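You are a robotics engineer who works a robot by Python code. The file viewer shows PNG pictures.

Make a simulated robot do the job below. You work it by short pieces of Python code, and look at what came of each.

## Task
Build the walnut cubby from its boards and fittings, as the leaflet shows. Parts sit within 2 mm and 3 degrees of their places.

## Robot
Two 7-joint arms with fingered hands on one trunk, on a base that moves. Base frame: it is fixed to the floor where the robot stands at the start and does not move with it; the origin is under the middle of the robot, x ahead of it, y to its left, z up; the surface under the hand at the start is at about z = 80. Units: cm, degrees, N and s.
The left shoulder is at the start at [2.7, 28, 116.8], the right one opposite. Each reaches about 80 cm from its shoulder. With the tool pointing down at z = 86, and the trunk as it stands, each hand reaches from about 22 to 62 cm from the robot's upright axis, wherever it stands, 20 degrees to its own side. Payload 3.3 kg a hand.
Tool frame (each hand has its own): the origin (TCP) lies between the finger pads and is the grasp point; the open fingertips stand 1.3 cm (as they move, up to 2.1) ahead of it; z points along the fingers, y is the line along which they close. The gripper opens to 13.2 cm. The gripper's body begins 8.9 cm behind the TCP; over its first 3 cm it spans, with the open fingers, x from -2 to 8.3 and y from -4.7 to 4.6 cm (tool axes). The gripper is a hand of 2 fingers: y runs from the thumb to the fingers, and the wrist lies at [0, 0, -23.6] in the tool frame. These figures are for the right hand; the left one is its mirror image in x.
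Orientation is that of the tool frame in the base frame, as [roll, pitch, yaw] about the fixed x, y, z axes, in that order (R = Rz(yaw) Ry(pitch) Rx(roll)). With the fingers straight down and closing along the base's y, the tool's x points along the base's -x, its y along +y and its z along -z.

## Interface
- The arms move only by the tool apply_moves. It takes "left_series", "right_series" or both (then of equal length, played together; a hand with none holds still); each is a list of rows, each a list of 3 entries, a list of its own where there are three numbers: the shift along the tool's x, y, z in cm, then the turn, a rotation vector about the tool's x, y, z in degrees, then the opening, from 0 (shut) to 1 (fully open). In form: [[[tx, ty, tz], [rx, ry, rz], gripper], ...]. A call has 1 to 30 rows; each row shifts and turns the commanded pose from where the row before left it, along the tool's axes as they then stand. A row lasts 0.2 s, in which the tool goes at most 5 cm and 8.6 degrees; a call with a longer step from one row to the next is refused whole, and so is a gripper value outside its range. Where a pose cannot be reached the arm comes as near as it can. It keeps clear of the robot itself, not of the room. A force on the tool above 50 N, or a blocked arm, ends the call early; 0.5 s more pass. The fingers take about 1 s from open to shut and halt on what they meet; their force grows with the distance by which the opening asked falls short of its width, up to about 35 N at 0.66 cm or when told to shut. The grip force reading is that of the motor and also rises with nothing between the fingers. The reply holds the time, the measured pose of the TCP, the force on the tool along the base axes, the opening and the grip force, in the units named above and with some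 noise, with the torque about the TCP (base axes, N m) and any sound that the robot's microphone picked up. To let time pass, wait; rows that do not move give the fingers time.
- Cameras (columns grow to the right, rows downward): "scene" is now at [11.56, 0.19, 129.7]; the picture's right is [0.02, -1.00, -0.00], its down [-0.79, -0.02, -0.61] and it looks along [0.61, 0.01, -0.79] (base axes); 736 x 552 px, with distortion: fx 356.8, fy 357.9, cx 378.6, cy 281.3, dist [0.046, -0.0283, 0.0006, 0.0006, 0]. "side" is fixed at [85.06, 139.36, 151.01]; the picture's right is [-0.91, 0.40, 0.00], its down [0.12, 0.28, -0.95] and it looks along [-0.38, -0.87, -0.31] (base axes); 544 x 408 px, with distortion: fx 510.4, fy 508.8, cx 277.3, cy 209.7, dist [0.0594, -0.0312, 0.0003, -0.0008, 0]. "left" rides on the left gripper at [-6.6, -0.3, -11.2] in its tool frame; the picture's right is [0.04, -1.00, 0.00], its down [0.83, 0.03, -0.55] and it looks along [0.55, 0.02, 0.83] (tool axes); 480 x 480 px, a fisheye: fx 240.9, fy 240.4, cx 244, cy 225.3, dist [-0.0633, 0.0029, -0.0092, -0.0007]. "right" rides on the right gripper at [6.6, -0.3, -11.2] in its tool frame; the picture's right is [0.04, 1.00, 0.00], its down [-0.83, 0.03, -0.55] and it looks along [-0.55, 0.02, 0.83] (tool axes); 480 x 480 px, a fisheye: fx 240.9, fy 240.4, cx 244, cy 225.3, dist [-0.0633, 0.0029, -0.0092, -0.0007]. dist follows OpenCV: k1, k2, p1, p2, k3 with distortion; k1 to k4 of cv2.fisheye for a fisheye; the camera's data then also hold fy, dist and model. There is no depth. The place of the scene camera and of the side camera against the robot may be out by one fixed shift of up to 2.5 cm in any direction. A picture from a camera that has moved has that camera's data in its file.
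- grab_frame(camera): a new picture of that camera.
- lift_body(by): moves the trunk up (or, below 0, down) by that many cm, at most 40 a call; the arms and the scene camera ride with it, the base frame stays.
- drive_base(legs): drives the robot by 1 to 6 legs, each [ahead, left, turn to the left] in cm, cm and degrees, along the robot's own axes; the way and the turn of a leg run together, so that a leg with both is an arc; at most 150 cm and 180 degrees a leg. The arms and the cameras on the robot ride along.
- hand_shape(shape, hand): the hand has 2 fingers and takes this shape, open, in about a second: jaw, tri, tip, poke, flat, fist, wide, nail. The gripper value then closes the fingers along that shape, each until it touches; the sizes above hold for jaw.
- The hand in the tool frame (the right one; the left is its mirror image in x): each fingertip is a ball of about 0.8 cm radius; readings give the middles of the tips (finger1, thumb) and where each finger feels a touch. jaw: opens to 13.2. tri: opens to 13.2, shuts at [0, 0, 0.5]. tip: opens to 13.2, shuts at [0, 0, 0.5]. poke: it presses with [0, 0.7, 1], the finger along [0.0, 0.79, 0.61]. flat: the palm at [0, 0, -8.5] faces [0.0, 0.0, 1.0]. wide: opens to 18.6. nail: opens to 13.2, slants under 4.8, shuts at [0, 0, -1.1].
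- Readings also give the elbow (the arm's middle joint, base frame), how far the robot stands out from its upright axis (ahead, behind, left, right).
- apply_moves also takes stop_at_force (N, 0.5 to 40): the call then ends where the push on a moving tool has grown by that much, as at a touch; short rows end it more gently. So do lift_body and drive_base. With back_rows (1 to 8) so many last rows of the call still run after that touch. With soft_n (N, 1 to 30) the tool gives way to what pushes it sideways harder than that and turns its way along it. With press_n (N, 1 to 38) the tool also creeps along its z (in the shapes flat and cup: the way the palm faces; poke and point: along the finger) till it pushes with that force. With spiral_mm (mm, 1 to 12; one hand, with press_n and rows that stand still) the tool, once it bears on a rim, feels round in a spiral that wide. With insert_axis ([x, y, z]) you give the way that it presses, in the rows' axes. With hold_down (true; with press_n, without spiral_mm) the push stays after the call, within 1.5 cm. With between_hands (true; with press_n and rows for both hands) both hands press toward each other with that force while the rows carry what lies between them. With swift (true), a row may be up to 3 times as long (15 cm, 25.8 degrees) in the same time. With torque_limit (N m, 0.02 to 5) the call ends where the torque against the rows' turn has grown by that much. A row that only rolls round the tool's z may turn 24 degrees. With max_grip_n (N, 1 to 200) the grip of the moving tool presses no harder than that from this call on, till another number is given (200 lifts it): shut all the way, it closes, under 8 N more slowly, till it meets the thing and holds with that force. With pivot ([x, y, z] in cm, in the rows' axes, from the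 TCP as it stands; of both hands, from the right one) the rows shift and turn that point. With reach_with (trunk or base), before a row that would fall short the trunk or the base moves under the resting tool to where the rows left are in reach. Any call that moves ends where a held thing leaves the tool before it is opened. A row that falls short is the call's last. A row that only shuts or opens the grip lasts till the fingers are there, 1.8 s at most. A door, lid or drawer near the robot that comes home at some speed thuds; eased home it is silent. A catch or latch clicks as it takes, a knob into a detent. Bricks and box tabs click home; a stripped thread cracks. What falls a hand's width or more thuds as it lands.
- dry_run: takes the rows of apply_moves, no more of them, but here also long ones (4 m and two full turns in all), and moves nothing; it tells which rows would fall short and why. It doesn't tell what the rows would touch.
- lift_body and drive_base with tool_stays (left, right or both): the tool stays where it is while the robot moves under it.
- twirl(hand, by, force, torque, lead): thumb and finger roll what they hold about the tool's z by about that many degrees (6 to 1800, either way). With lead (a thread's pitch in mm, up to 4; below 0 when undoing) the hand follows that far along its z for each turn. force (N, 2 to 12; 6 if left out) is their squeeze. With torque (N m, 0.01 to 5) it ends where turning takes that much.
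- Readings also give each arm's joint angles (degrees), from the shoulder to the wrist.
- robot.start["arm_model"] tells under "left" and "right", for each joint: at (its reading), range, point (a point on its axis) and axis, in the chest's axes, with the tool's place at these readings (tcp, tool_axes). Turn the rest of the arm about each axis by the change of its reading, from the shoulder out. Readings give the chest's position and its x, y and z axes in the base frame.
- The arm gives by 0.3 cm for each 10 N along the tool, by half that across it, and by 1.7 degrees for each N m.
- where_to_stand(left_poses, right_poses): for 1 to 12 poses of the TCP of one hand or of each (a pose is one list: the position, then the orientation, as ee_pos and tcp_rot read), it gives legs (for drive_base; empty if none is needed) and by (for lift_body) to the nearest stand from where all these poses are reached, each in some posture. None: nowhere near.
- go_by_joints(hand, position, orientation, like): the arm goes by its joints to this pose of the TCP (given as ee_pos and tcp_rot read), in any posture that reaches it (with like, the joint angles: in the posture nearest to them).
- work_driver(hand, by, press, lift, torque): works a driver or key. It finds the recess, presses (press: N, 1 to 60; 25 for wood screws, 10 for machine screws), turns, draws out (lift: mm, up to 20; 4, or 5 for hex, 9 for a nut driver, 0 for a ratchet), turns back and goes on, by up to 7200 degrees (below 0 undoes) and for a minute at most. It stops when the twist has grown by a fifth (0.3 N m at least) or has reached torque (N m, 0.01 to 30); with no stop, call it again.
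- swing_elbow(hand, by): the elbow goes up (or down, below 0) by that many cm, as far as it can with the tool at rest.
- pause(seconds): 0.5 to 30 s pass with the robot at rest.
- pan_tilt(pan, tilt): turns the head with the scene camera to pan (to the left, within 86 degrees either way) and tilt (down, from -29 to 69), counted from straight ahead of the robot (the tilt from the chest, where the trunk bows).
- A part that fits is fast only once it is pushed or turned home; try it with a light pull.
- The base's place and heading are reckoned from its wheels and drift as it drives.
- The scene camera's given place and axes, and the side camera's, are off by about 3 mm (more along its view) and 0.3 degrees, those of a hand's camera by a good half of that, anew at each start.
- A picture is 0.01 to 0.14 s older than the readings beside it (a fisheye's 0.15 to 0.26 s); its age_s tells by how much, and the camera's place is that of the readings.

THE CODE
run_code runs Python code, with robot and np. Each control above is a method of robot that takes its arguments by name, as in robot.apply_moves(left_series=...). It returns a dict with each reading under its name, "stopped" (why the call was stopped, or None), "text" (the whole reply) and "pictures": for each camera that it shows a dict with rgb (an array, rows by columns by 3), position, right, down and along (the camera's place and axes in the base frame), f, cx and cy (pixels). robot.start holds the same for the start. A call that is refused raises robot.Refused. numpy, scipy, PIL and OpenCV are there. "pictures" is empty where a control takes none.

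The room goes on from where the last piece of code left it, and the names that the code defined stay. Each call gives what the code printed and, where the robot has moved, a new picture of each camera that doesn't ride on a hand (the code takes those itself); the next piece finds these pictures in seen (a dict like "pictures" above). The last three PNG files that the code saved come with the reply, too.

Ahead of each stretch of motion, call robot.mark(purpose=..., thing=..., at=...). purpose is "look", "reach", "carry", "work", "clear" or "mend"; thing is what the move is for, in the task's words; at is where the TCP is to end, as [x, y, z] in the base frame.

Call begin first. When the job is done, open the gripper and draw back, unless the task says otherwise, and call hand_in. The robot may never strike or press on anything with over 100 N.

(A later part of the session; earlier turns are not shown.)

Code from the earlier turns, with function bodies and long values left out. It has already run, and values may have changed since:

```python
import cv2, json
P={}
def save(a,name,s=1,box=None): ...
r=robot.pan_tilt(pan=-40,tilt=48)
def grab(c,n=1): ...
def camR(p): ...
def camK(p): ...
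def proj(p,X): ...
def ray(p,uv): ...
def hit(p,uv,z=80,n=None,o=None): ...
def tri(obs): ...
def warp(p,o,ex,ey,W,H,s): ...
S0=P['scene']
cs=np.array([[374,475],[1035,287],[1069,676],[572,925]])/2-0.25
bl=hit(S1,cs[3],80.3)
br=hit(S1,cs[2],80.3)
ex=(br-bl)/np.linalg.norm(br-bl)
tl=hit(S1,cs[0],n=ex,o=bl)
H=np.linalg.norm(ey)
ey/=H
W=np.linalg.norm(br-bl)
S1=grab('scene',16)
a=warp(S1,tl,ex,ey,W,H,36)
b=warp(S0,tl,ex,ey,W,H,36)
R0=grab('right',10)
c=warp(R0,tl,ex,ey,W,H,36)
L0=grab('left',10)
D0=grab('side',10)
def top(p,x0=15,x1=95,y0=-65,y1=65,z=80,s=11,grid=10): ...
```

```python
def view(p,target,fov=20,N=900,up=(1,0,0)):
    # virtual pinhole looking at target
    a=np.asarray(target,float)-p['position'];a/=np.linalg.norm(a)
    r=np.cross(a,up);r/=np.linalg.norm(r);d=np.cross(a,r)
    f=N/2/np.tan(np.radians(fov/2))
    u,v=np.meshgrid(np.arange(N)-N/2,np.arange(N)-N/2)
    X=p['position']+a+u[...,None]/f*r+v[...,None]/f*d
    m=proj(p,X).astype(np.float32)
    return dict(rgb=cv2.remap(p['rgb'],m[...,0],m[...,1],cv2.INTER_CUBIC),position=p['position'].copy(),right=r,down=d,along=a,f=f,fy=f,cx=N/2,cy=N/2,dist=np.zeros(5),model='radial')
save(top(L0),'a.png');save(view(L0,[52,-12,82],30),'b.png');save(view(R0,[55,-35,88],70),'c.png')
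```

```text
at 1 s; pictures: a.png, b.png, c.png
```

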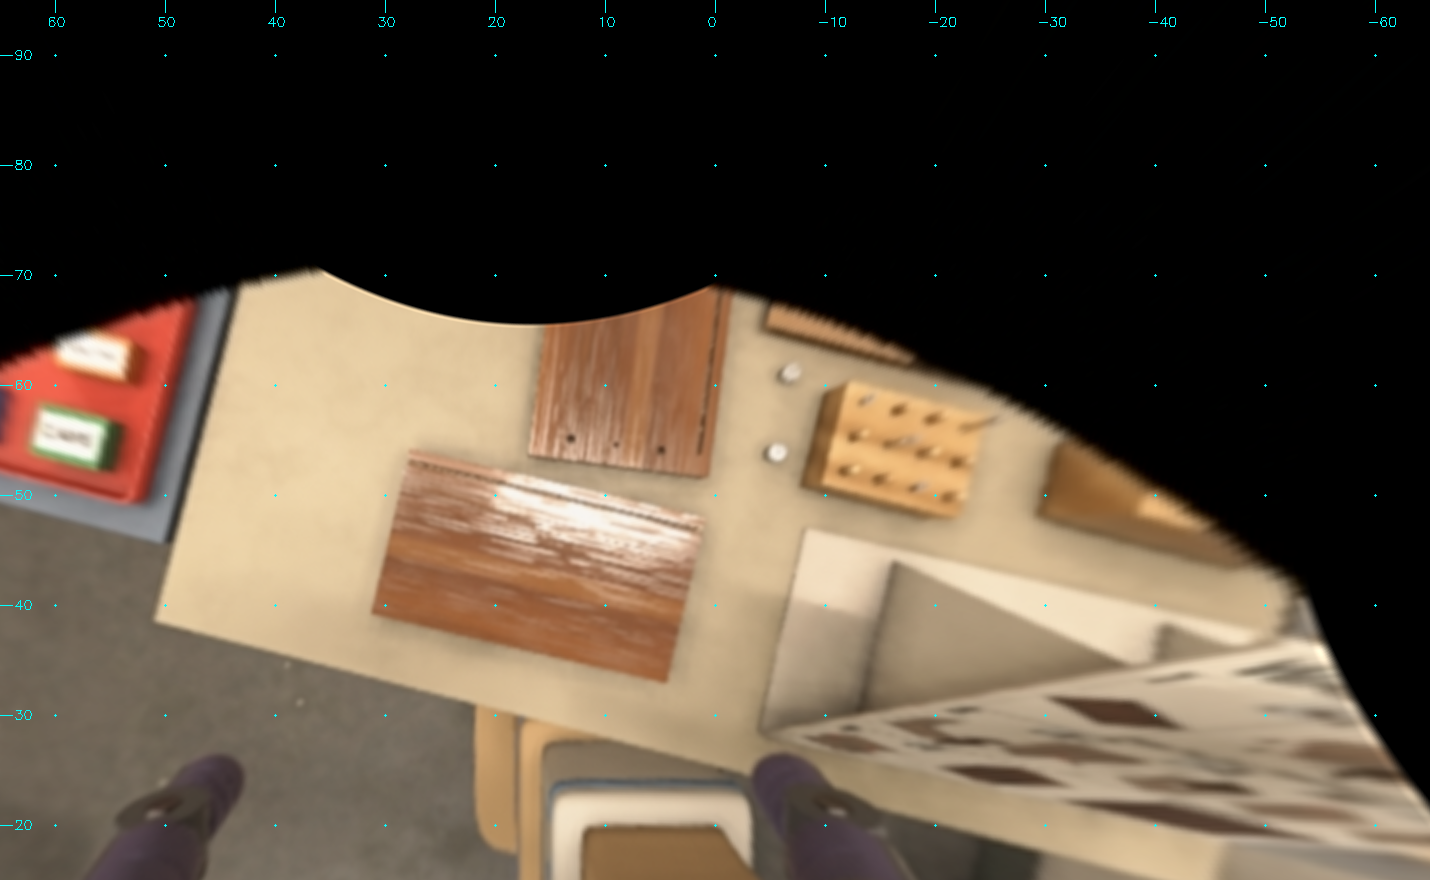

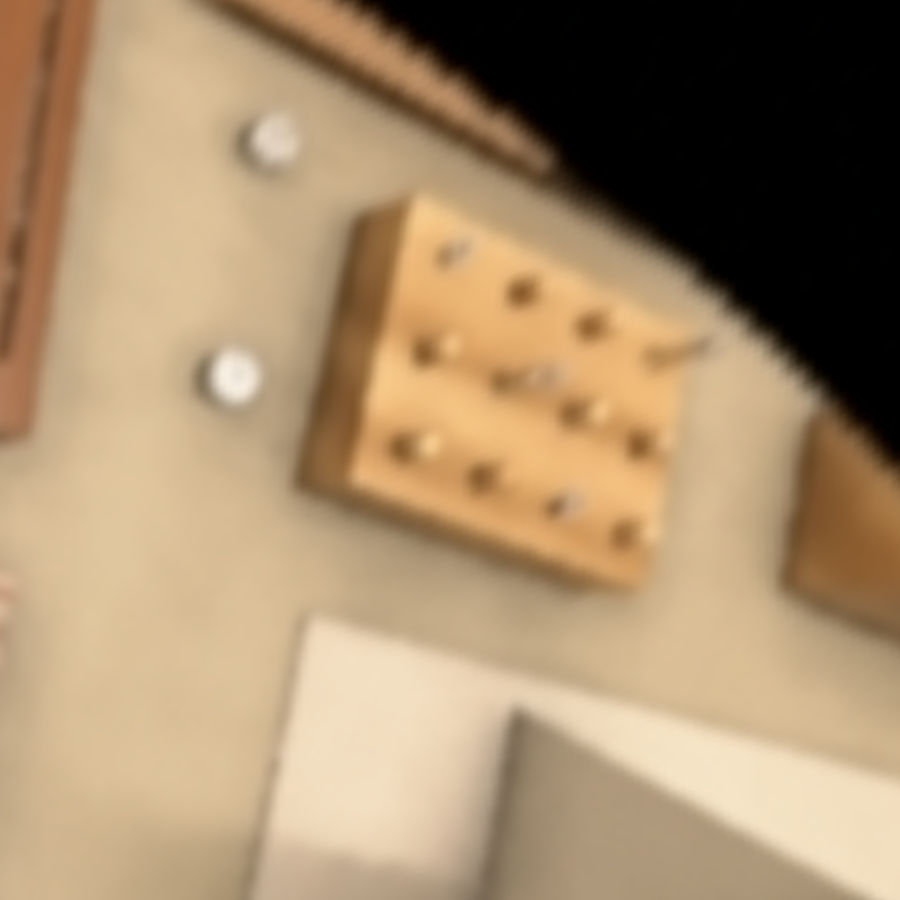

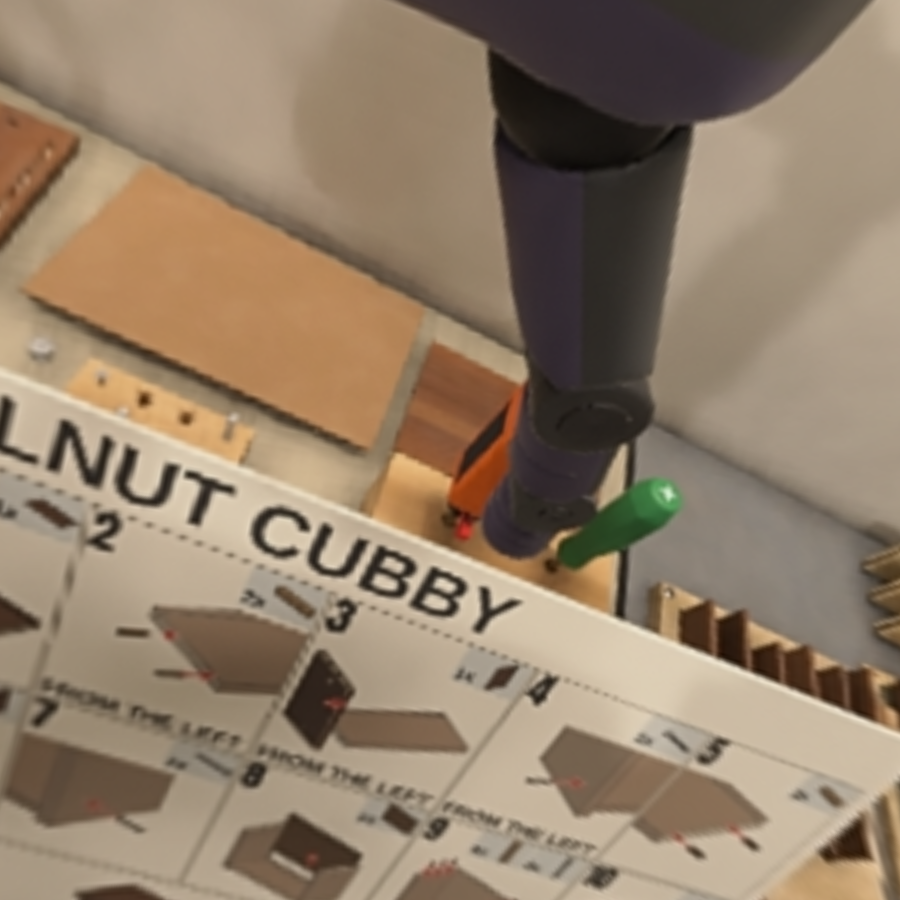

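```python
import time, os
print(os.cpu_count())
print([m for m in dir(robot) if not m.startswith('_')])
r=robot.dry_run(right_series=[[[ -20,0,0],[0,0,0],1]])
print(r)
print(robot.where_to_stand(left_poses=[[79,25,81,180,0,180]]))
def crop(p,c,h=30,s=12):
    # crop around pixel c, with ticks
    x0,y0=int(round(c[0]))-h,int(round(c[1]))-h
    M=np.array([[s,0,-s*x0+(s-1)/2],[0,s,-s*y0+(s-1)/2]],float)
    return cv2.warpAffine(p['rgb'],M,(2*h*s,2*h*s),flags=cv2.INTER_CUBIC)
save(S0,'a.png',4,(180,130,480,380))
save(S1,'b.png',4,(0,220,240,552))
save(L0,'c.png',4,(160,0,450,190))
```

```text
2
['Refused', 'start']
{'stopped': None, 'text': 'right hand would fall short: row 1 (row 1: joint 3 at its end (1 is at the shoulder); short by 11.2 cm and 1.0 degrees; the last pose is in reach with the trunk moved by 10.0 cm; with reach_with the robot looks for a place from which the rows are in reach)\nright fingertips at the last pose, as now bent (base frame): [[56.6, -10.7, 112.8], [56.6, -25.5, 112.8]]', 'right hand would fall short': 'row 1 (row 1: joint 3 at its end (1 is at the shoulder); short by 11.2 cm and 1.0 degrees; the last pose is in reach with the trunk moved by 10.0 cm; with reach_with the robot looks for a place from which the rows are in reach)', 'right fingertips at the last pose, as now bent (base frame)': [[56.6, -10.7, 112.8], [56.6, -25.5, 112.8]], 'pictures': {}}
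{'stopped': None, 'text': 'legs: [[15.0, 0.0, 0.0], [0.0, 0.0, -30.0]]\nby: -10.0', 'legs': [[15.0, 0.0, 0.0], [0.0, 0.0, -30.0]], 'by': -10.0, 'pictures': {}}
at 1 s; pictures: scene, side, a.png, b.png, c.png
```

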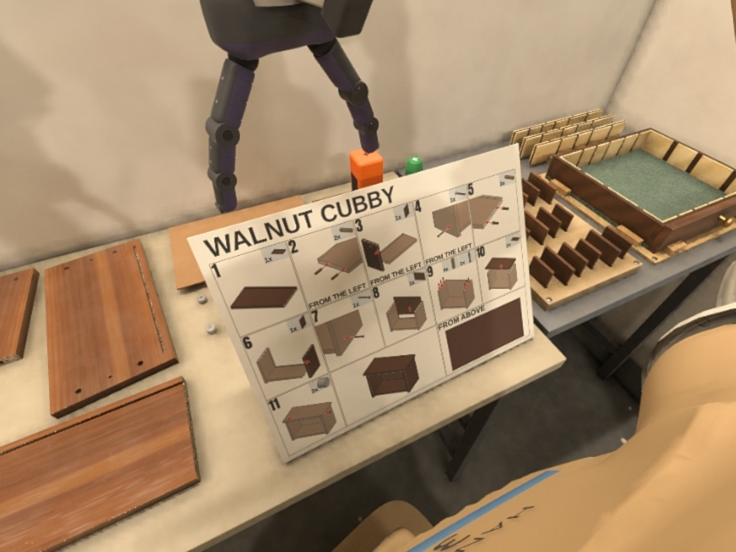

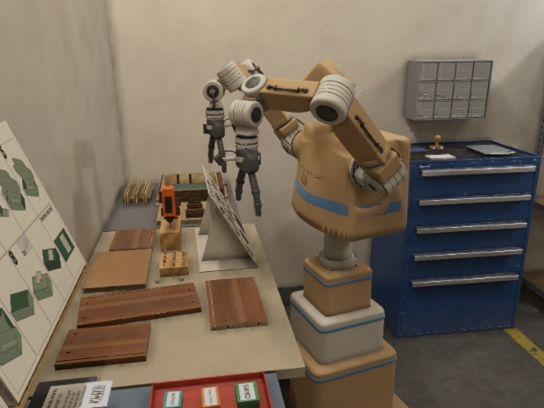

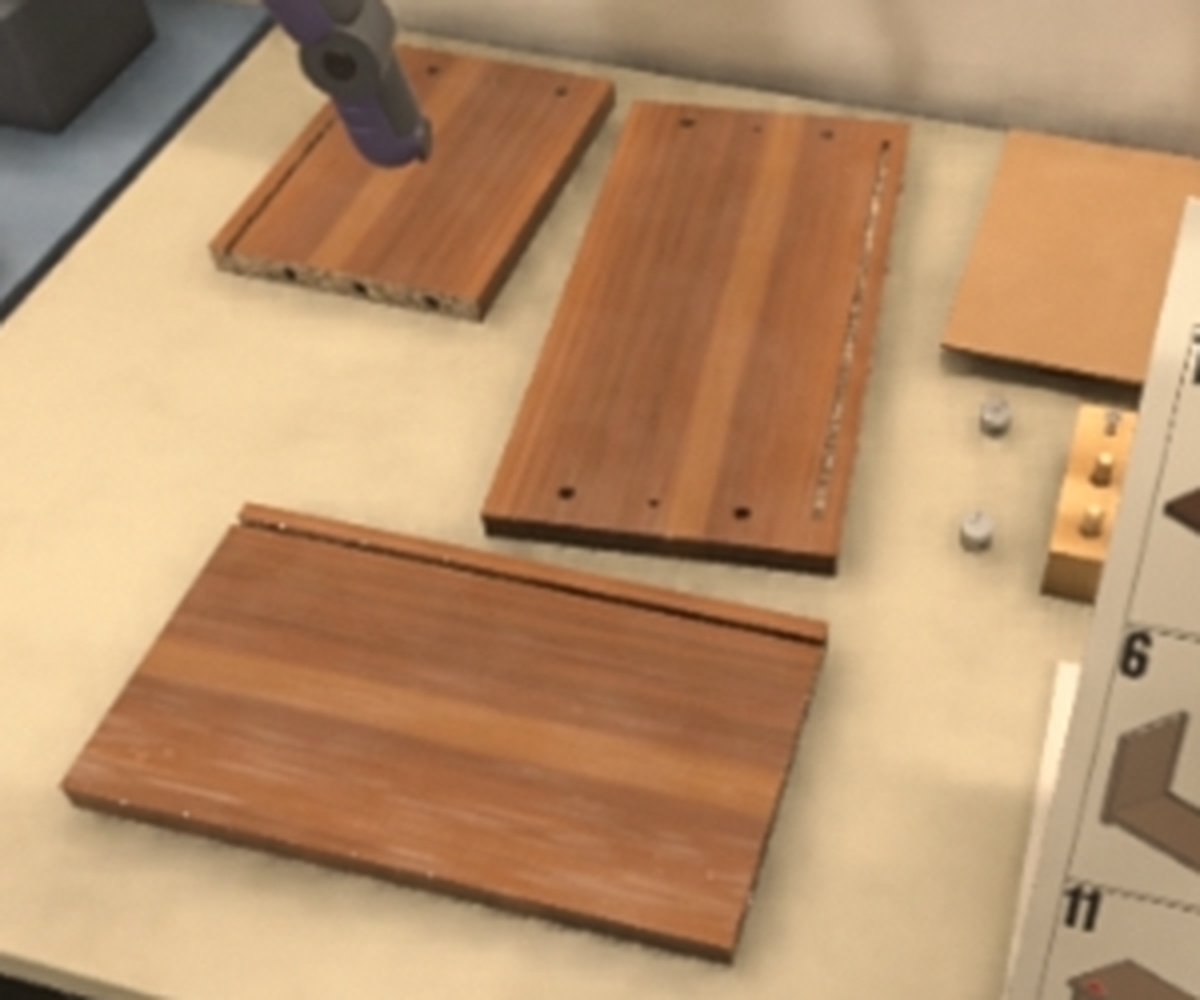

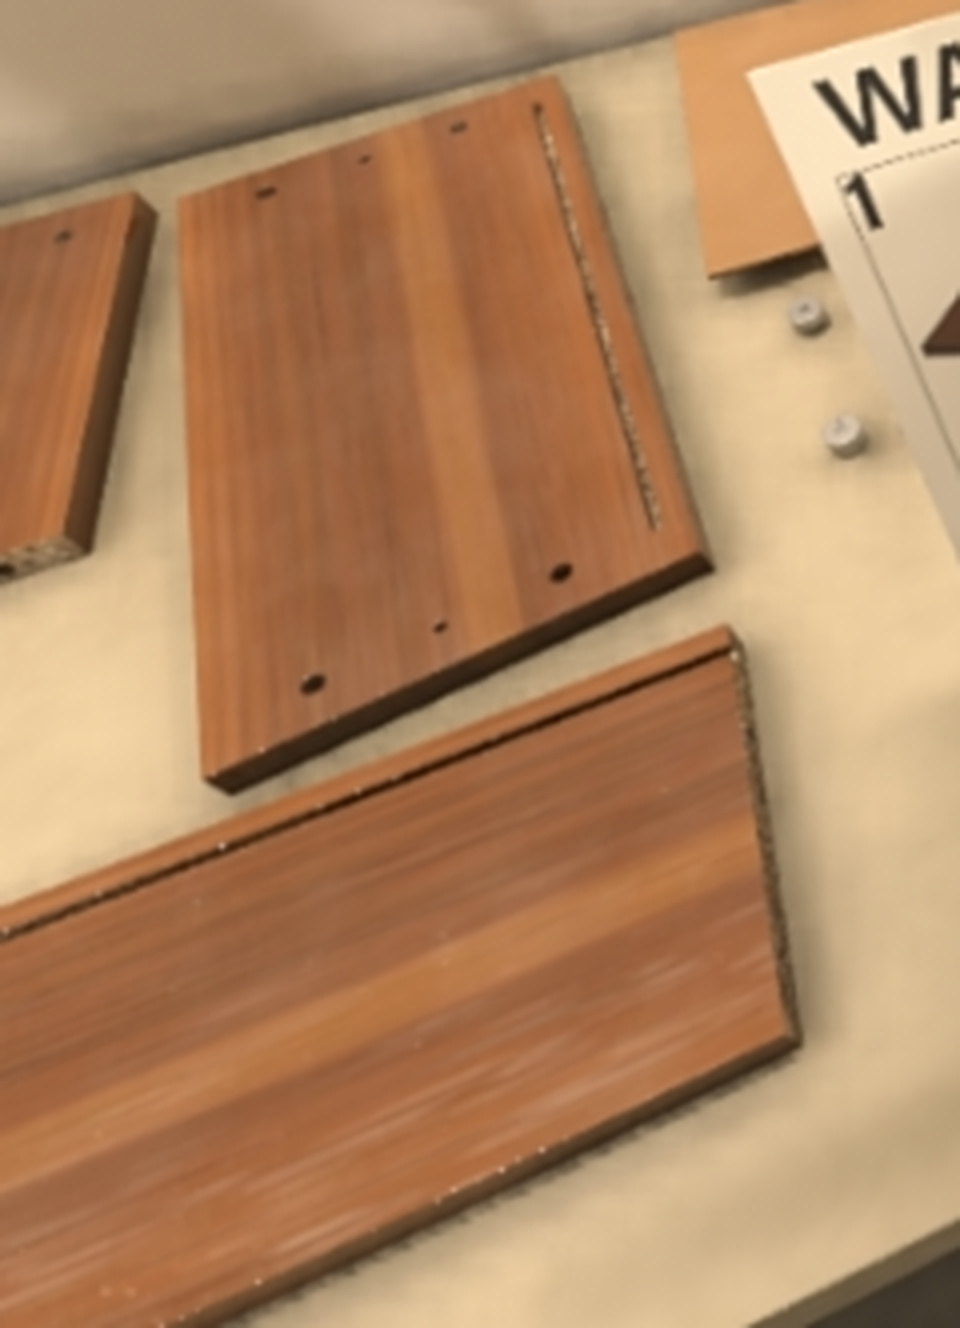

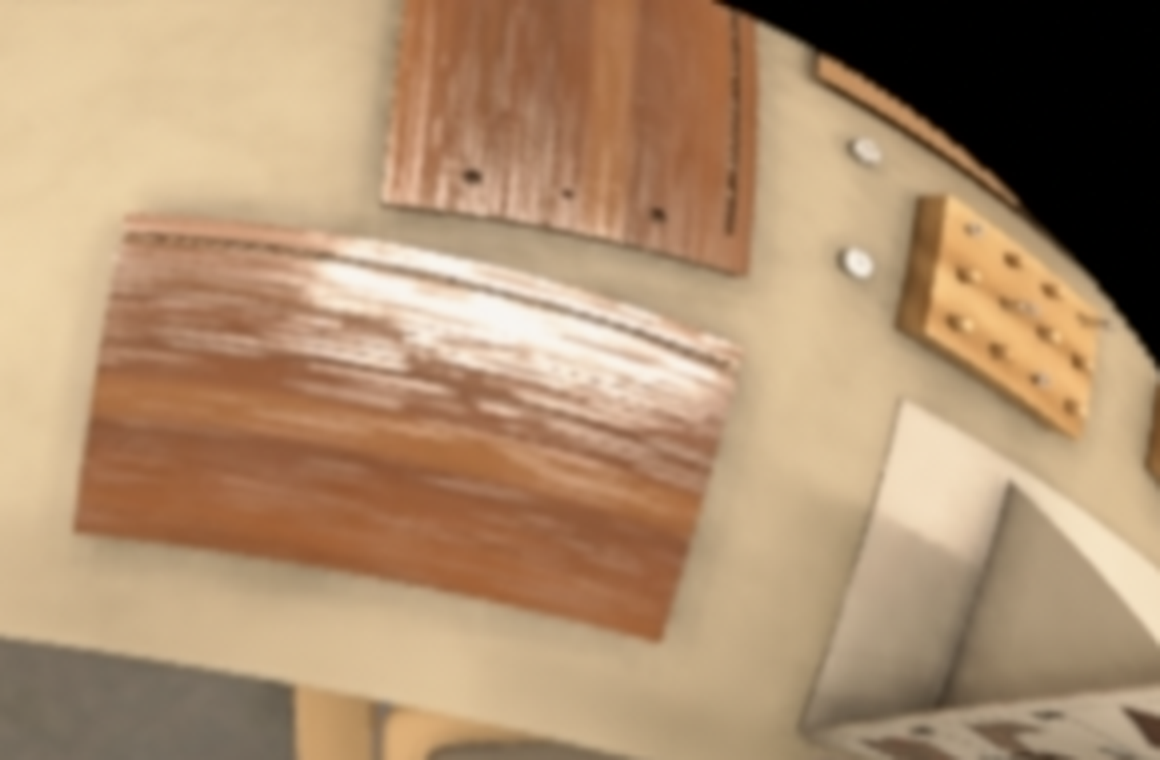

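```python
from scipy.optimize import least_squares
from scipy.spatial.transform import Rotation as Rot
def cp(o,s,uv): return np.array(o)+(np.array(uv,float)+0.5)/s-0.5
def adj(p,dt,dr):
    q=dict(p); R=Rot.from_rotvec(np.radians(dr)).as_matrix()  # dr in camera axes
    M=R.T@camR(p); q['right'],q['down'],q['along']=M; q['position']=p['position']+dt; return q
obs={'S0':{k:cp((180,130),4,v) for k,v in dict(bBL=(244,504),bBR=(828,623),bFR=(733,951),bFL=(63,785),tNL=(482,515),tNR=(836,557),tFR=(909,124),tFL=(633,101),h1=(566,493),h2=(653,503),h3=(741,513),h4=(687,123),h5=(757,129),h6=(826,134),sNL=(210,246),sNR=(479,302),sFR=(612,81),s1=(433,70),s2=(561,91)).items()},
'S1':{k:cp((0,220),4,v) for k,v in dict(tNL=(202,772),tNR=(701,550),tFR=(556,76),tFL=(179,199),h1=(313,684),h2=(440,626),h3=(561,572),h4=(265,192),h5=(364,160),h6=(458,127),bBR=(729,624),bFR=(786,1037),s2=(63,236),sFR=(135,192)).items()},
'L0':{k:cp((160,0),4,v) for k,v in dict(bBL=(124,214),bBR=(745,346),bFR=(662,643),bFL=(75,531),tNL=(383,204),tNR=(748,275),h1=(472,176),h2=(568,193),h3=(658,214)).items()},
'D0':{k:cp((30,160),5,v) for k,v in dict(bBL=(905,829),bBR=(877,604),bFR=(1118,585),bFL=(1187,803),tNL=(857,737),tNR=(820,612),tFR=(255,685),tFL=(236,826),h1=(815,710),h3=(797,648),h4=(274,789),h6=(284,717),sNL=(580,980),sNR=(605,813),sFR=(197,846),sFL=(122,1025),s1=(190,962),s2=(227,869)).items()}}
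def tp(u,v,p,z=80): return proj(p,[95-v/11,65-u/11,z])
obs['R0']={k:tp(*v,R0) for k,v in dict(bBL=(401,451),bFL=(362,611),bFR=(660,679),tFR=(741,122),tFL=(561,101),h4=(600,123),h6=(690,133)).items()}
cams=dict(S0=S0,S1=S1,L0=L0,D0=D0,R0=R0)
names=sorted({k for o in obs.values() for k in o})
X0=[]
for n in names:
    c=[c for c in obs if n in obs[c]][0]; X0+=list(hit(cams[c],obs[c][n],81.6)[:2])
def mk(x):
    return dict(S0=adj(S0,x[0:3],x[3:6]),S1=adj(S1,x[0:3],x[3:6]),D0=adj(D0,x[6:9],x[9:12]),L0=adj(L0,x[12:15],x[15:18]),R0=adj(R0,x[18:21],x[21:24]))
def res(x):
    C=mk(x); pts=dict(zip(names,np.c_[x[25:].reshape(-1,2),np.full(len(names),x[24])]))
    r=[(proj(C[c],pts[n])-uv)/0.4 for c in obs for n,uv in obs[c].items()]
    return np.concatenate(r+[x[0:3]/1.5,x[3:6]/0.3,x[6:9]/1.5,x[9:12]/0.3,x[12:15]/.15,x[15:18]/.17,x[18:21]/.15,x[21:24]/.17])
sol=least_squares(res,np.r_[np.zeros(24),81.6,X0],loss='soft_l1');x=sol.x
print(x[:24].reshape(4,6),x[24],np.sqrt(np.mean(sol.fun**2)))
pts=dict(zip(names,np.c_[x[25:].reshape(-1,2),np.full(len(names),x[24])]))
for n in names: print(n,pts[n])
D=lambda a,b:np.linalg.norm(pts[a]-pts[b]).round(2)
for a,b in [('bBL','bBR'),('bFL','bFR'),('bBL','bFL'),('bBR','bFR'),('tNL','tNR'),('tFL','tFR'),('tNL','tFL'),('tNR','tFR'),('h1','h3'),('h4','h6'),('h1','h4'),('h3','h6'),('h1','h2'),('sNL','sNR'),('sNR','sFR'),('sNL','sFL'),('s1','s2')]: print(a,b,D(a,b))
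CB=mk(x);xBA=x.copy()
```

```text
[[ 0.63  1.42 -1.14  0.13 -0.42 -0.08]
 [ 0.34  0.55  0.45 -0.31  0.13 -0.4 ]
 [-0.03 -0.14 -0.11 -0.05  0.08  0.07]
 [ 0.02  0.11  0.12 -0.42  0.02  0.08]] 81.63284710795007 0.776432770767805
bBL [53.81 27.25 81.63]
bBR [47.83  1.39 81.63]
bFL [39.55 30.43 81.63]
bFR [33.38  4.68 81.63]
h1 [54.76 13.19 81.63]
h2 [54.26  9.25 81.63]
h3 [53.78  5.33 81.63]
h4 [82.91  9.91 81.63]
h5 [82.37  5.96 81.63]
h6 [81.94  2.02 81.63]
s1 [87.64 25.03 81.63]
s2 [85.65 17.41 81.63]
sFL [90.59 29.02 81.63]
sFR [86.83 14.52 81.63]
sNL [71.39 33.63 81.63]
sNR [67.52 19.14 81.63]
tFL [84.92 13.08 81.63]
tFR [82.98 -2.62 81.63]
tNL [53.46 16.75 81.63]
tNR [51.41  1.13 81.63]
bBL bBR 26.55
bFL bFR 26.48
bBL bFL 14.61
bBR bFR 14.82
tNL tNR 15.75
tFL tFR 15.81
tNL tFL 31.68
tNR tFR 31.79
h1 h3 7.92
h4 h6 7.95
h1 h4 28.34
h3 h6 28.34
h1 h2 3.97
sNL sNR 15.0
sNR sFR 19.85
sNL sFL 19.74
s1 s2 7.88
at 1 s; pictures: none, as the robot has not moved
```

```python
lib=r'''
import numpy as np
from scipy.spatial.transform import Rotation as Rot
AM=robot.start['arm_model']
def rv(v): return Rot.from_rotvec(np.radians(np.asarray(v,float))).as_matrix()
def Rz(a): return rv([0,0,a])
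def Ry(a): return rv([0,a,0])
def Rx(a): return rv([a,0,0])
def rpy2R(r): return Rot.from_euler('xyz',r,degrees=True).as_matrix()
def R2rpy(R): return Rot.from_matrix(R).as_euler('xyz',degrees=True)
def rvec(R): return np.degrees(Rot.from_matrix(R).as_rotvec())
def unit(v): v=np.asarray(v,float); return v/np.linalg.norm(v)
def mkT(p,R): T=np.eye(4);T[:3,:3]=R;T[:3,3]=p;return T
def inv(T): return mkT(-T[:3,:3].T@T[:3,3],T[:3,:3].T)
def ap(T,X): return np.asarray(X,float)@T[:3,:3].T+T[:3,3]
def Rzy(z,y):
    z=unit(z);y=np.asarray(y,float);y=unit(y-z*(y@z));return np.c_[np.cross(y,z),y,z]
def Rzx(z,x):
    z=unit(z);x=np.asarray(x,float);x=unit(x-z*(x@z));return np.c_[x,np.cross(z,x),z]
_A={}
for h in AM:
    m=AM[h]; ax=np.array([unit(a) for a in m['axis']])
    Ks=np.array([[[0,-a[2],a[1]],[a[2],0,-a[0]],[-a[1],a[0],0]] for a in ax])
    _A[h]=dict(at=np.array(m['at']),lo=np.array(m['range'])[:,0],hi=np.array(m['range'])[:,1],pt=np.array(m['point']),ax=ax,K=Ks,K2=Ks@Ks,tcp=np.array(m['tcp']),R=Rot.from_matrix(np.array(m['tool_axes']).T).as_matrix())
def fk(h,q):
    # q (...,7) -> p,R,points,axes in chest frame
    A=_A[h];q=np.atleast_2d(q);n=len(q);d=np.radians(q-A['at'])
    R=np.tile(np.eye(3),(n,1,1));t=np.zeros((n,3));P=np.zeros((n,7,3));W=np.zeros((n,7,3))
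    for i in range(7):
        P[:,i]=R@A['pt'][i]+t;W[:,i]=R@A['ax'][i]
        Ri=np.eye(3)+np.sin(d[:,i])[:,None,None]*A['K'][i]+(1-np.cos(d[:,i]))[:,None,None]*A['K2'][i]
        R=R@Ri;t=P[:,i]-R@A['pt'][i]
    return R@A['tcp']+t,R@A['R'],P,W
def ik(h,T,q0,it=40,margin=0):
    A=_A[h];q=np.atleast_2d(np.array(q0,float)).copy();lo=A['lo']+margin;hi=A['hi']-margin
    for k in range(it):
        p,R,P,W=fk(h,q)
        e=np.c_[T[:3,3]-p,20*Rot.from_matrix(T[:3,:3]@R.transpose(0,2,1)).as_rotvec()]
        J=np.concatenate([np.cross(W,p[:,None]-P),20*W],2).transpose(0,2,1)
        for rep in range(2):
            dq=(J.transpose(0,2,1)@np.linalg.solve(J@J.transpose(0,2,1)+np.eye(6)*0.5,e[...,None]))[...,0]
            blk=((q<=lo+1e-6)&(dq<0))|((q>=hi-1e-6)&(dq>0))
            J=J*(~blk)[:,None,:]
        dq=np.degrees(dq);dq*=np.minimum(1,20/(np.abs(dq).max(1,keepdims=True)+1e-9))
        q=np.clip(q+dq,lo,hi)
        if np.abs(e).max()<0.005: break
    p,R,P,W=fk(h,q)
    e=np.c_[T[:3,3]-p,20*Rot.from_matrix(T[:3,:3]@R.transpose(0,2,1)).as_rotvec()]
    return q,np.linalg.norm(e,axis=1),P
def iks(h,Tc,T,n=60,margin=0,seed=0):
    A=_A[h];q0=np.random.RandomState(seed).uniform(A['lo'],A['hi'],(n,7))
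    q,e,P=ik(h,inv(Tc)@T,q0,50,margin);ok=e<0.1
    q=q[ok];P=ap(Tc,P[ok]);m=np.minimum(q-A['lo'],A['hi']-q).min(1) if len(q) else np.zeros(0)
    o=np.argsort(-m);return q[o],P[o],m[o]
def chest(x,y,hd,z,pitch=2.1): return mkT(np.array([x,y,z])+Rz(hd)@[1.11,0.2,0],Rz(hd)@Ry(pitch))
'''
open('lib1.py','w').write(lib);exec(lib)
st=robot.start
Tc=mkT(st['chest position'],np.array(st['chest axes']).T)
for h in ['left','right']:
    p,R,Pj,W=fk(h,st[h+'_joint angles']);print(ap(Tc,p),st[h+'_ee_pos'],ap(Tc,Pj)[0])
    p,R,Pj,W=fk(h,[0,0,0,0,0,0,0]);print(p,R,Pj,W)
Tc=chest(0,0,0,116.8)
def show(h,Tc,p,R,k=4):
    q,Pj,m=iks(h,Tc,mkT(p,R))
    print(h,np.round(p,1),'n',len(q))
    if len(q):
        o=np.argsort(Pj[:,3,2]); idx=sorted(set([0]+[o[int(i)] for i in np.linspace(0,len(q)-1,k)]),key=lambda i:Pj[i,3,2])
        for i in idx: print('   q',q[i].round(0),'m %.0f'%m[i],'elb',Pj[i,3].round(0))
for yaw in [0,90,180,270]:
    print('down, x toward',yaw); show('right',Tc,[48,-20,84],Rzx([0,0,-1],Rz(yaw)@[1,0,0]))
for xx in [[0,0,1],[0,0,-1],[0,1,0],[0,-1,0]]:
    print('fwd, x',xx); show('left',Tc,[45,15,92],Rzx([1,-0.3,0],xx))
```

```text
[[ 39.62  19.38 110.84]] [40.03, 19.37, 110.65] [[  2.68  21.51 116.83]
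 [  2.68  28.12 116.83]
 [  8.11  30.08 123.38]
 [ 22.17  32.24 138.26]
 [ 34.83  16.78 139.06]
 [ 39.54  19.4  134.48]
 [ 39.56  19.4  128.98]]
[[  1.86  28.02 -79.54]] [[[ 0.  1.  0.]
  [ 1. -0. -0.]
  [-0.  0. -1.]]] [[[  1.57  21.41   0.09]
  [  1.57  28.02   0.09]
  [  1.6   28.02  -8.64]
  [  4.5   28.03 -29.02]
  [  1.75  28.02 -48.82]
  [  1.78  28.03 -55.9 ]
  [  1.8   28.02 -61.4 ]]] [[[ 0. -1.  0.]
  [ 1.  0.  0.]
  [-0.  0.  1.]
  [ 0. -1.  0.]
  [ 1. -0.  0.]
  [-0. -1.  0.]
  [-0.  0.  1.]]]
[[ 36.3  -18.03 113.38]] [36.75, -18.1, 113.14] [[  2.68 -21.32 116.82]
 [  2.68 -27.92 116.82]
 [  7.42 -29.95 123.88]
 [ 19.81 -32.21 140.16]
 [ 30.99 -15.66 141.17]
 [ 36.21 -18.   137.02]
 [ 36.23 -18.   131.51]]
[[  1.84 -28.04 -79.55]] [[[-0.  1.  0.]
  [ 1.  0. -0.]
  [-0.  0. -1.]]] [[[  1.57 -21.42   0.08]
  [  1.57 -28.02   0.08]
  [  1.6  -28.02  -8.66]
  [  4.49 -28.03 -29.03]
  [  1.73 -28.02 -48.84]
  [  1.76 -28.03 -55.91]
  [  1.78 -28.03 -61.42]]] [[[ 0. -1.  0.]
  [-1.  0. -0.]
  [ 0. -0. -1.]
  [-0. -1.  0.]
  [-1.  0. -0.]
  [ 0. -1.  0.]
  [ 0. -0. -1.]]]
down, x toward 0
right [ 48 -20  84] n 6
   q [  92.   13.  -97.   58.  -84.    4. -135.] m 0 elb [ 32. -32. 117.]
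   q [  92.   13.  -97.   58.  -84.    4. -135.] m 0 elb [ 32. -32. 117.]
   q [  98.   12. -111.   63.  -75.   14. -128.] m 9 elb [ 32. -31. 119.]
   q [ 103.   11. -122.   67.  -66.   21. -122.] m 18 elb [ 31. -31. 121.]
   q [ 113.    4. -147.   75.  -39.   33. -105.] m 0 elb [ 31. -28. 125.]
down, x toward 90
right [ 48 -20  84] n 3
   q [ 92.  13. -97.  58. -84.   4. 135.] m 0 elb [ 32. -32. 117.]
   q [ 102.   11. -122.   67.  -66.   21.  147.] m 18 elb [ 32. -31. 121.]
   q [ 107.    9. -133.   71.  -55.   27.  155.] m 14 elb [ 31. -30. 123.]
down, x toward 180
right [ 48 -20  84] n 7
   q [ 92.  13. -97.  58. -84.   4.  45.] m 0 elb [ 32. -32. 117.]
   q [ 92.  13. -97.  58. -84.   4.  45.] m 0 elb [ 32. -32. 117.]
   q [ 93.  13. -99.  59. -83.   5.  46.] m 1 elb [ 32. -32. 117.]
   q [ 106.    9. -131.   70.  -58.   26.   63.] m 16 elb [ 31. -30. 122.]
   q [ 113.    4. -147.   75.  -40.   33.   75.] m 0 elb [ 31. -29. 125.]
down, x toward 270
right [ 48 -20  84] n 11
   q [ 92.  13. -97.  58. -84.   4. -45.] m 0 elb [ 32. -32. 117.]
   q [ 92.  13. -97.  58. -84.   4. -45.] m 0 elb [ 32. -32. 117.]
   q [ 93.  13. -98.  58. -83.   5. -44.] m 1 elb [ 32. -32. 117.]
   q [ 104.   10. -125.   68.  -63.   23.  -30.] m 21 elb [ 31. -31. 121.]
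   q [ 110.    7. -140.   73.  -48.   30.  -20.] m 7 elb [ 31. -29. 124.]
fwd, x [0, 0, 1]
left [45 15 92] n 23
   q [-12.  12. -25. 122.  11. -14. -88.] m 22 elb [-2. 33. 88.]
   q [ -1.  27. -47. 121.  34. -16. -82.] m 23 elb [ 3. 40. 90.]
   q [  5.  31. -56. 121.  43. -17. -79.] m 23 elb [ 6. 41. 91.]
   q [ 16.  36. -73. 120.  56. -20. -76.] m 24 elb [10. 43. 93.]
   q [  43.   35. -111.  117.   84.  -27.  -70.] m 0 elb [19. 43. 97.]
fwd, x [0, 0, -1]
left [45 15 92] n 11
   q [-16.   0. -13. 122.  -5. -14.  88.] m 22 elb [-4. 28. 88.]
   q [-17. -21.   9. 121. -32. -16.  80.] m 2 elb [-4. 18. 90.]
   q [-17. -23.  10. 121. -34. -16.  79.] m 0 elb [-3. 17. 90.]
   q [ 15.  35. -71. 120.  54. -19. 103.] m 24 elb [ 9. 43. 92.]
   q [  36.   37. -101.  118.   76.  -24.  108.] m 8 elb [16. 43. 96.]
fwd, x [0, 1, 0]
left [45 15 92] n 16
   q [-15.   5. -17. 122.   1. -14.  -1.] m 22 elb [-3. 30. 88.]
   q [ -6.  22. -39. 121.  26. -15.   6.] m 23 elb [ 1. 38. 89.]
   q [-17. -23.  10. 121. -34. -16. -11.] m 0 elb [-3. 17. 90.]
   q [  9.  33. -63. 120.  48. -18.  12.] m 24 elb [ 7. 42. 91.]
   q [  44.   35. -112.  117.   84.  -27.   20.] m 0 elb [19. 43. 97.]
fwd, x [0, -1, 0]
left [45 15 92] n 26
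   q [-18. -15.   2. 121. -24. -15. 172.] m 0 elb [-4. 21. 89.]
   q [  -2.   26.  -46.  121.   33.  -16. -172.] m 0 elb [ 3. 39. 90.]
   q [  17.   36.  -75.  120.   57.  -20. -166.] m 6 elb [10. 43. 93.]
   q [  26.   37.  -86.  119.   65.  -22. -164.] m 8 elb [13. 44. 94.]
   q [  43.   35. -111.  117.   83.  -27. -160.] m 1 elb [19. 43. 97.]
at 1 s; pictures: none, as the robot has not moved
```

```python
def Tof(r,h): return mkT(r[h+'_ee_pos'],rpy2R(r[h+'_tcp_rot']))
TR=Tof(st,'right');TL=Tof(st,'left')
def planeview(p,T,o,ex,ey,W,H,s,g=2):
    a=warp(p,ap(T,o),T[:3,:3]@ex,T[:3,:3]@ey,W,H,s).copy()
    for u in np.arange(0,W,g):
        for v in np.arange(0,H,g): cv2.circle(a,(int(u*s),int(v*s)),1,(0,255,255),-1)
    return a
a=planeview(CB['S1'],TR,[0,12,-14],[0,-1,0],[0,0,1],24,18,30); b=planeview(CB['S0'],TL,[0,12,-14],[0,-1,0],[0,0,1],24,18,30)
for im in (a,b):
    for y in (7.4,-7.46): cv2.circle(im,(int((12-y)*30),int(14.5*30)),24,(255,0,0),1)
save(np.hstack([a,b]),'a.png')
save(D0,'b.png',5,(180,50,340,230))
C=CB['S0']
print('table edge',hit(C,[[70,339],[736,510],[249,136],[420,161]],80))
print('feet',hit(C,[[250,443],[535,538]],0), hit(CB['S1'],[[452,478]],0))
print(hit(CB['S1'],[[566,359],[396,172],[300,486]],80))
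print('leaflet',tri([(CB['S0'],cp((400,150),3,(232,88))),(CB['R0'],np.array([699,467])/2),(CB['D0'],cp((30,160),5,(897,185)))]))
print(tri([(CB['S1'],np.array([1035,287])/2),(CB['R0'],np.array([28,328])/2),(CB['D0'],cp((30,160),5,(863,22)))]))
print('driver',tri([(CB['S0'],cp((400,150),3,(886,66))),(CB['S1'],np.array([733,308])/2),(CB['D0'],cp((30,160),5,(690,132)))]))
print('green',tri([(CB['S1'],np.array([829,318])/2),(CB['R0'],np.array([157,451])/2)]))
save(top(CB['S0'],s=11),'c.png')
```

```text
table edge [[ 37.86  49.38  80.  ]
 [ 18.03 -38.66  80.  ]
 [ 94.93  36.39  80.  ]
 [ 85.34  -5.78  80.  ]]
feet [[ 42.7   46.26   0.  ]
 [ 19.56 -42.7    0.  ]] [[ 19.62 -42.67   0.  ]]
[[ 14.05 -44.89  80.  ]
 [ 70.8  -60.27  80.  ]
 [ 25.16  -4.31  80.  ]]
leaflet (array([ 43.24,  -7.18, 105.85]), [array([-3.4,  0.5]), array([-2.6, -0.9]), array([-0. , -0.9])])
(array([ 33.87, -47.87, 106.24]), [array([ 0.7, -2.3]), array([ 1. , -1.6]), array([-0.2,  0.1])])
driver (array([ 50.07, -35.01, 102.32]), [array([ 1.5, -1.1]), array([-0.3, -0.3]), array([0.2, 0.5])])
green (array([ 48.38, -43.75,  99.13]), [array([ 0.7, -0.4]), array([0.6, 0.1])])
at 1 s; pictures: a.png, b.png, c.png
```

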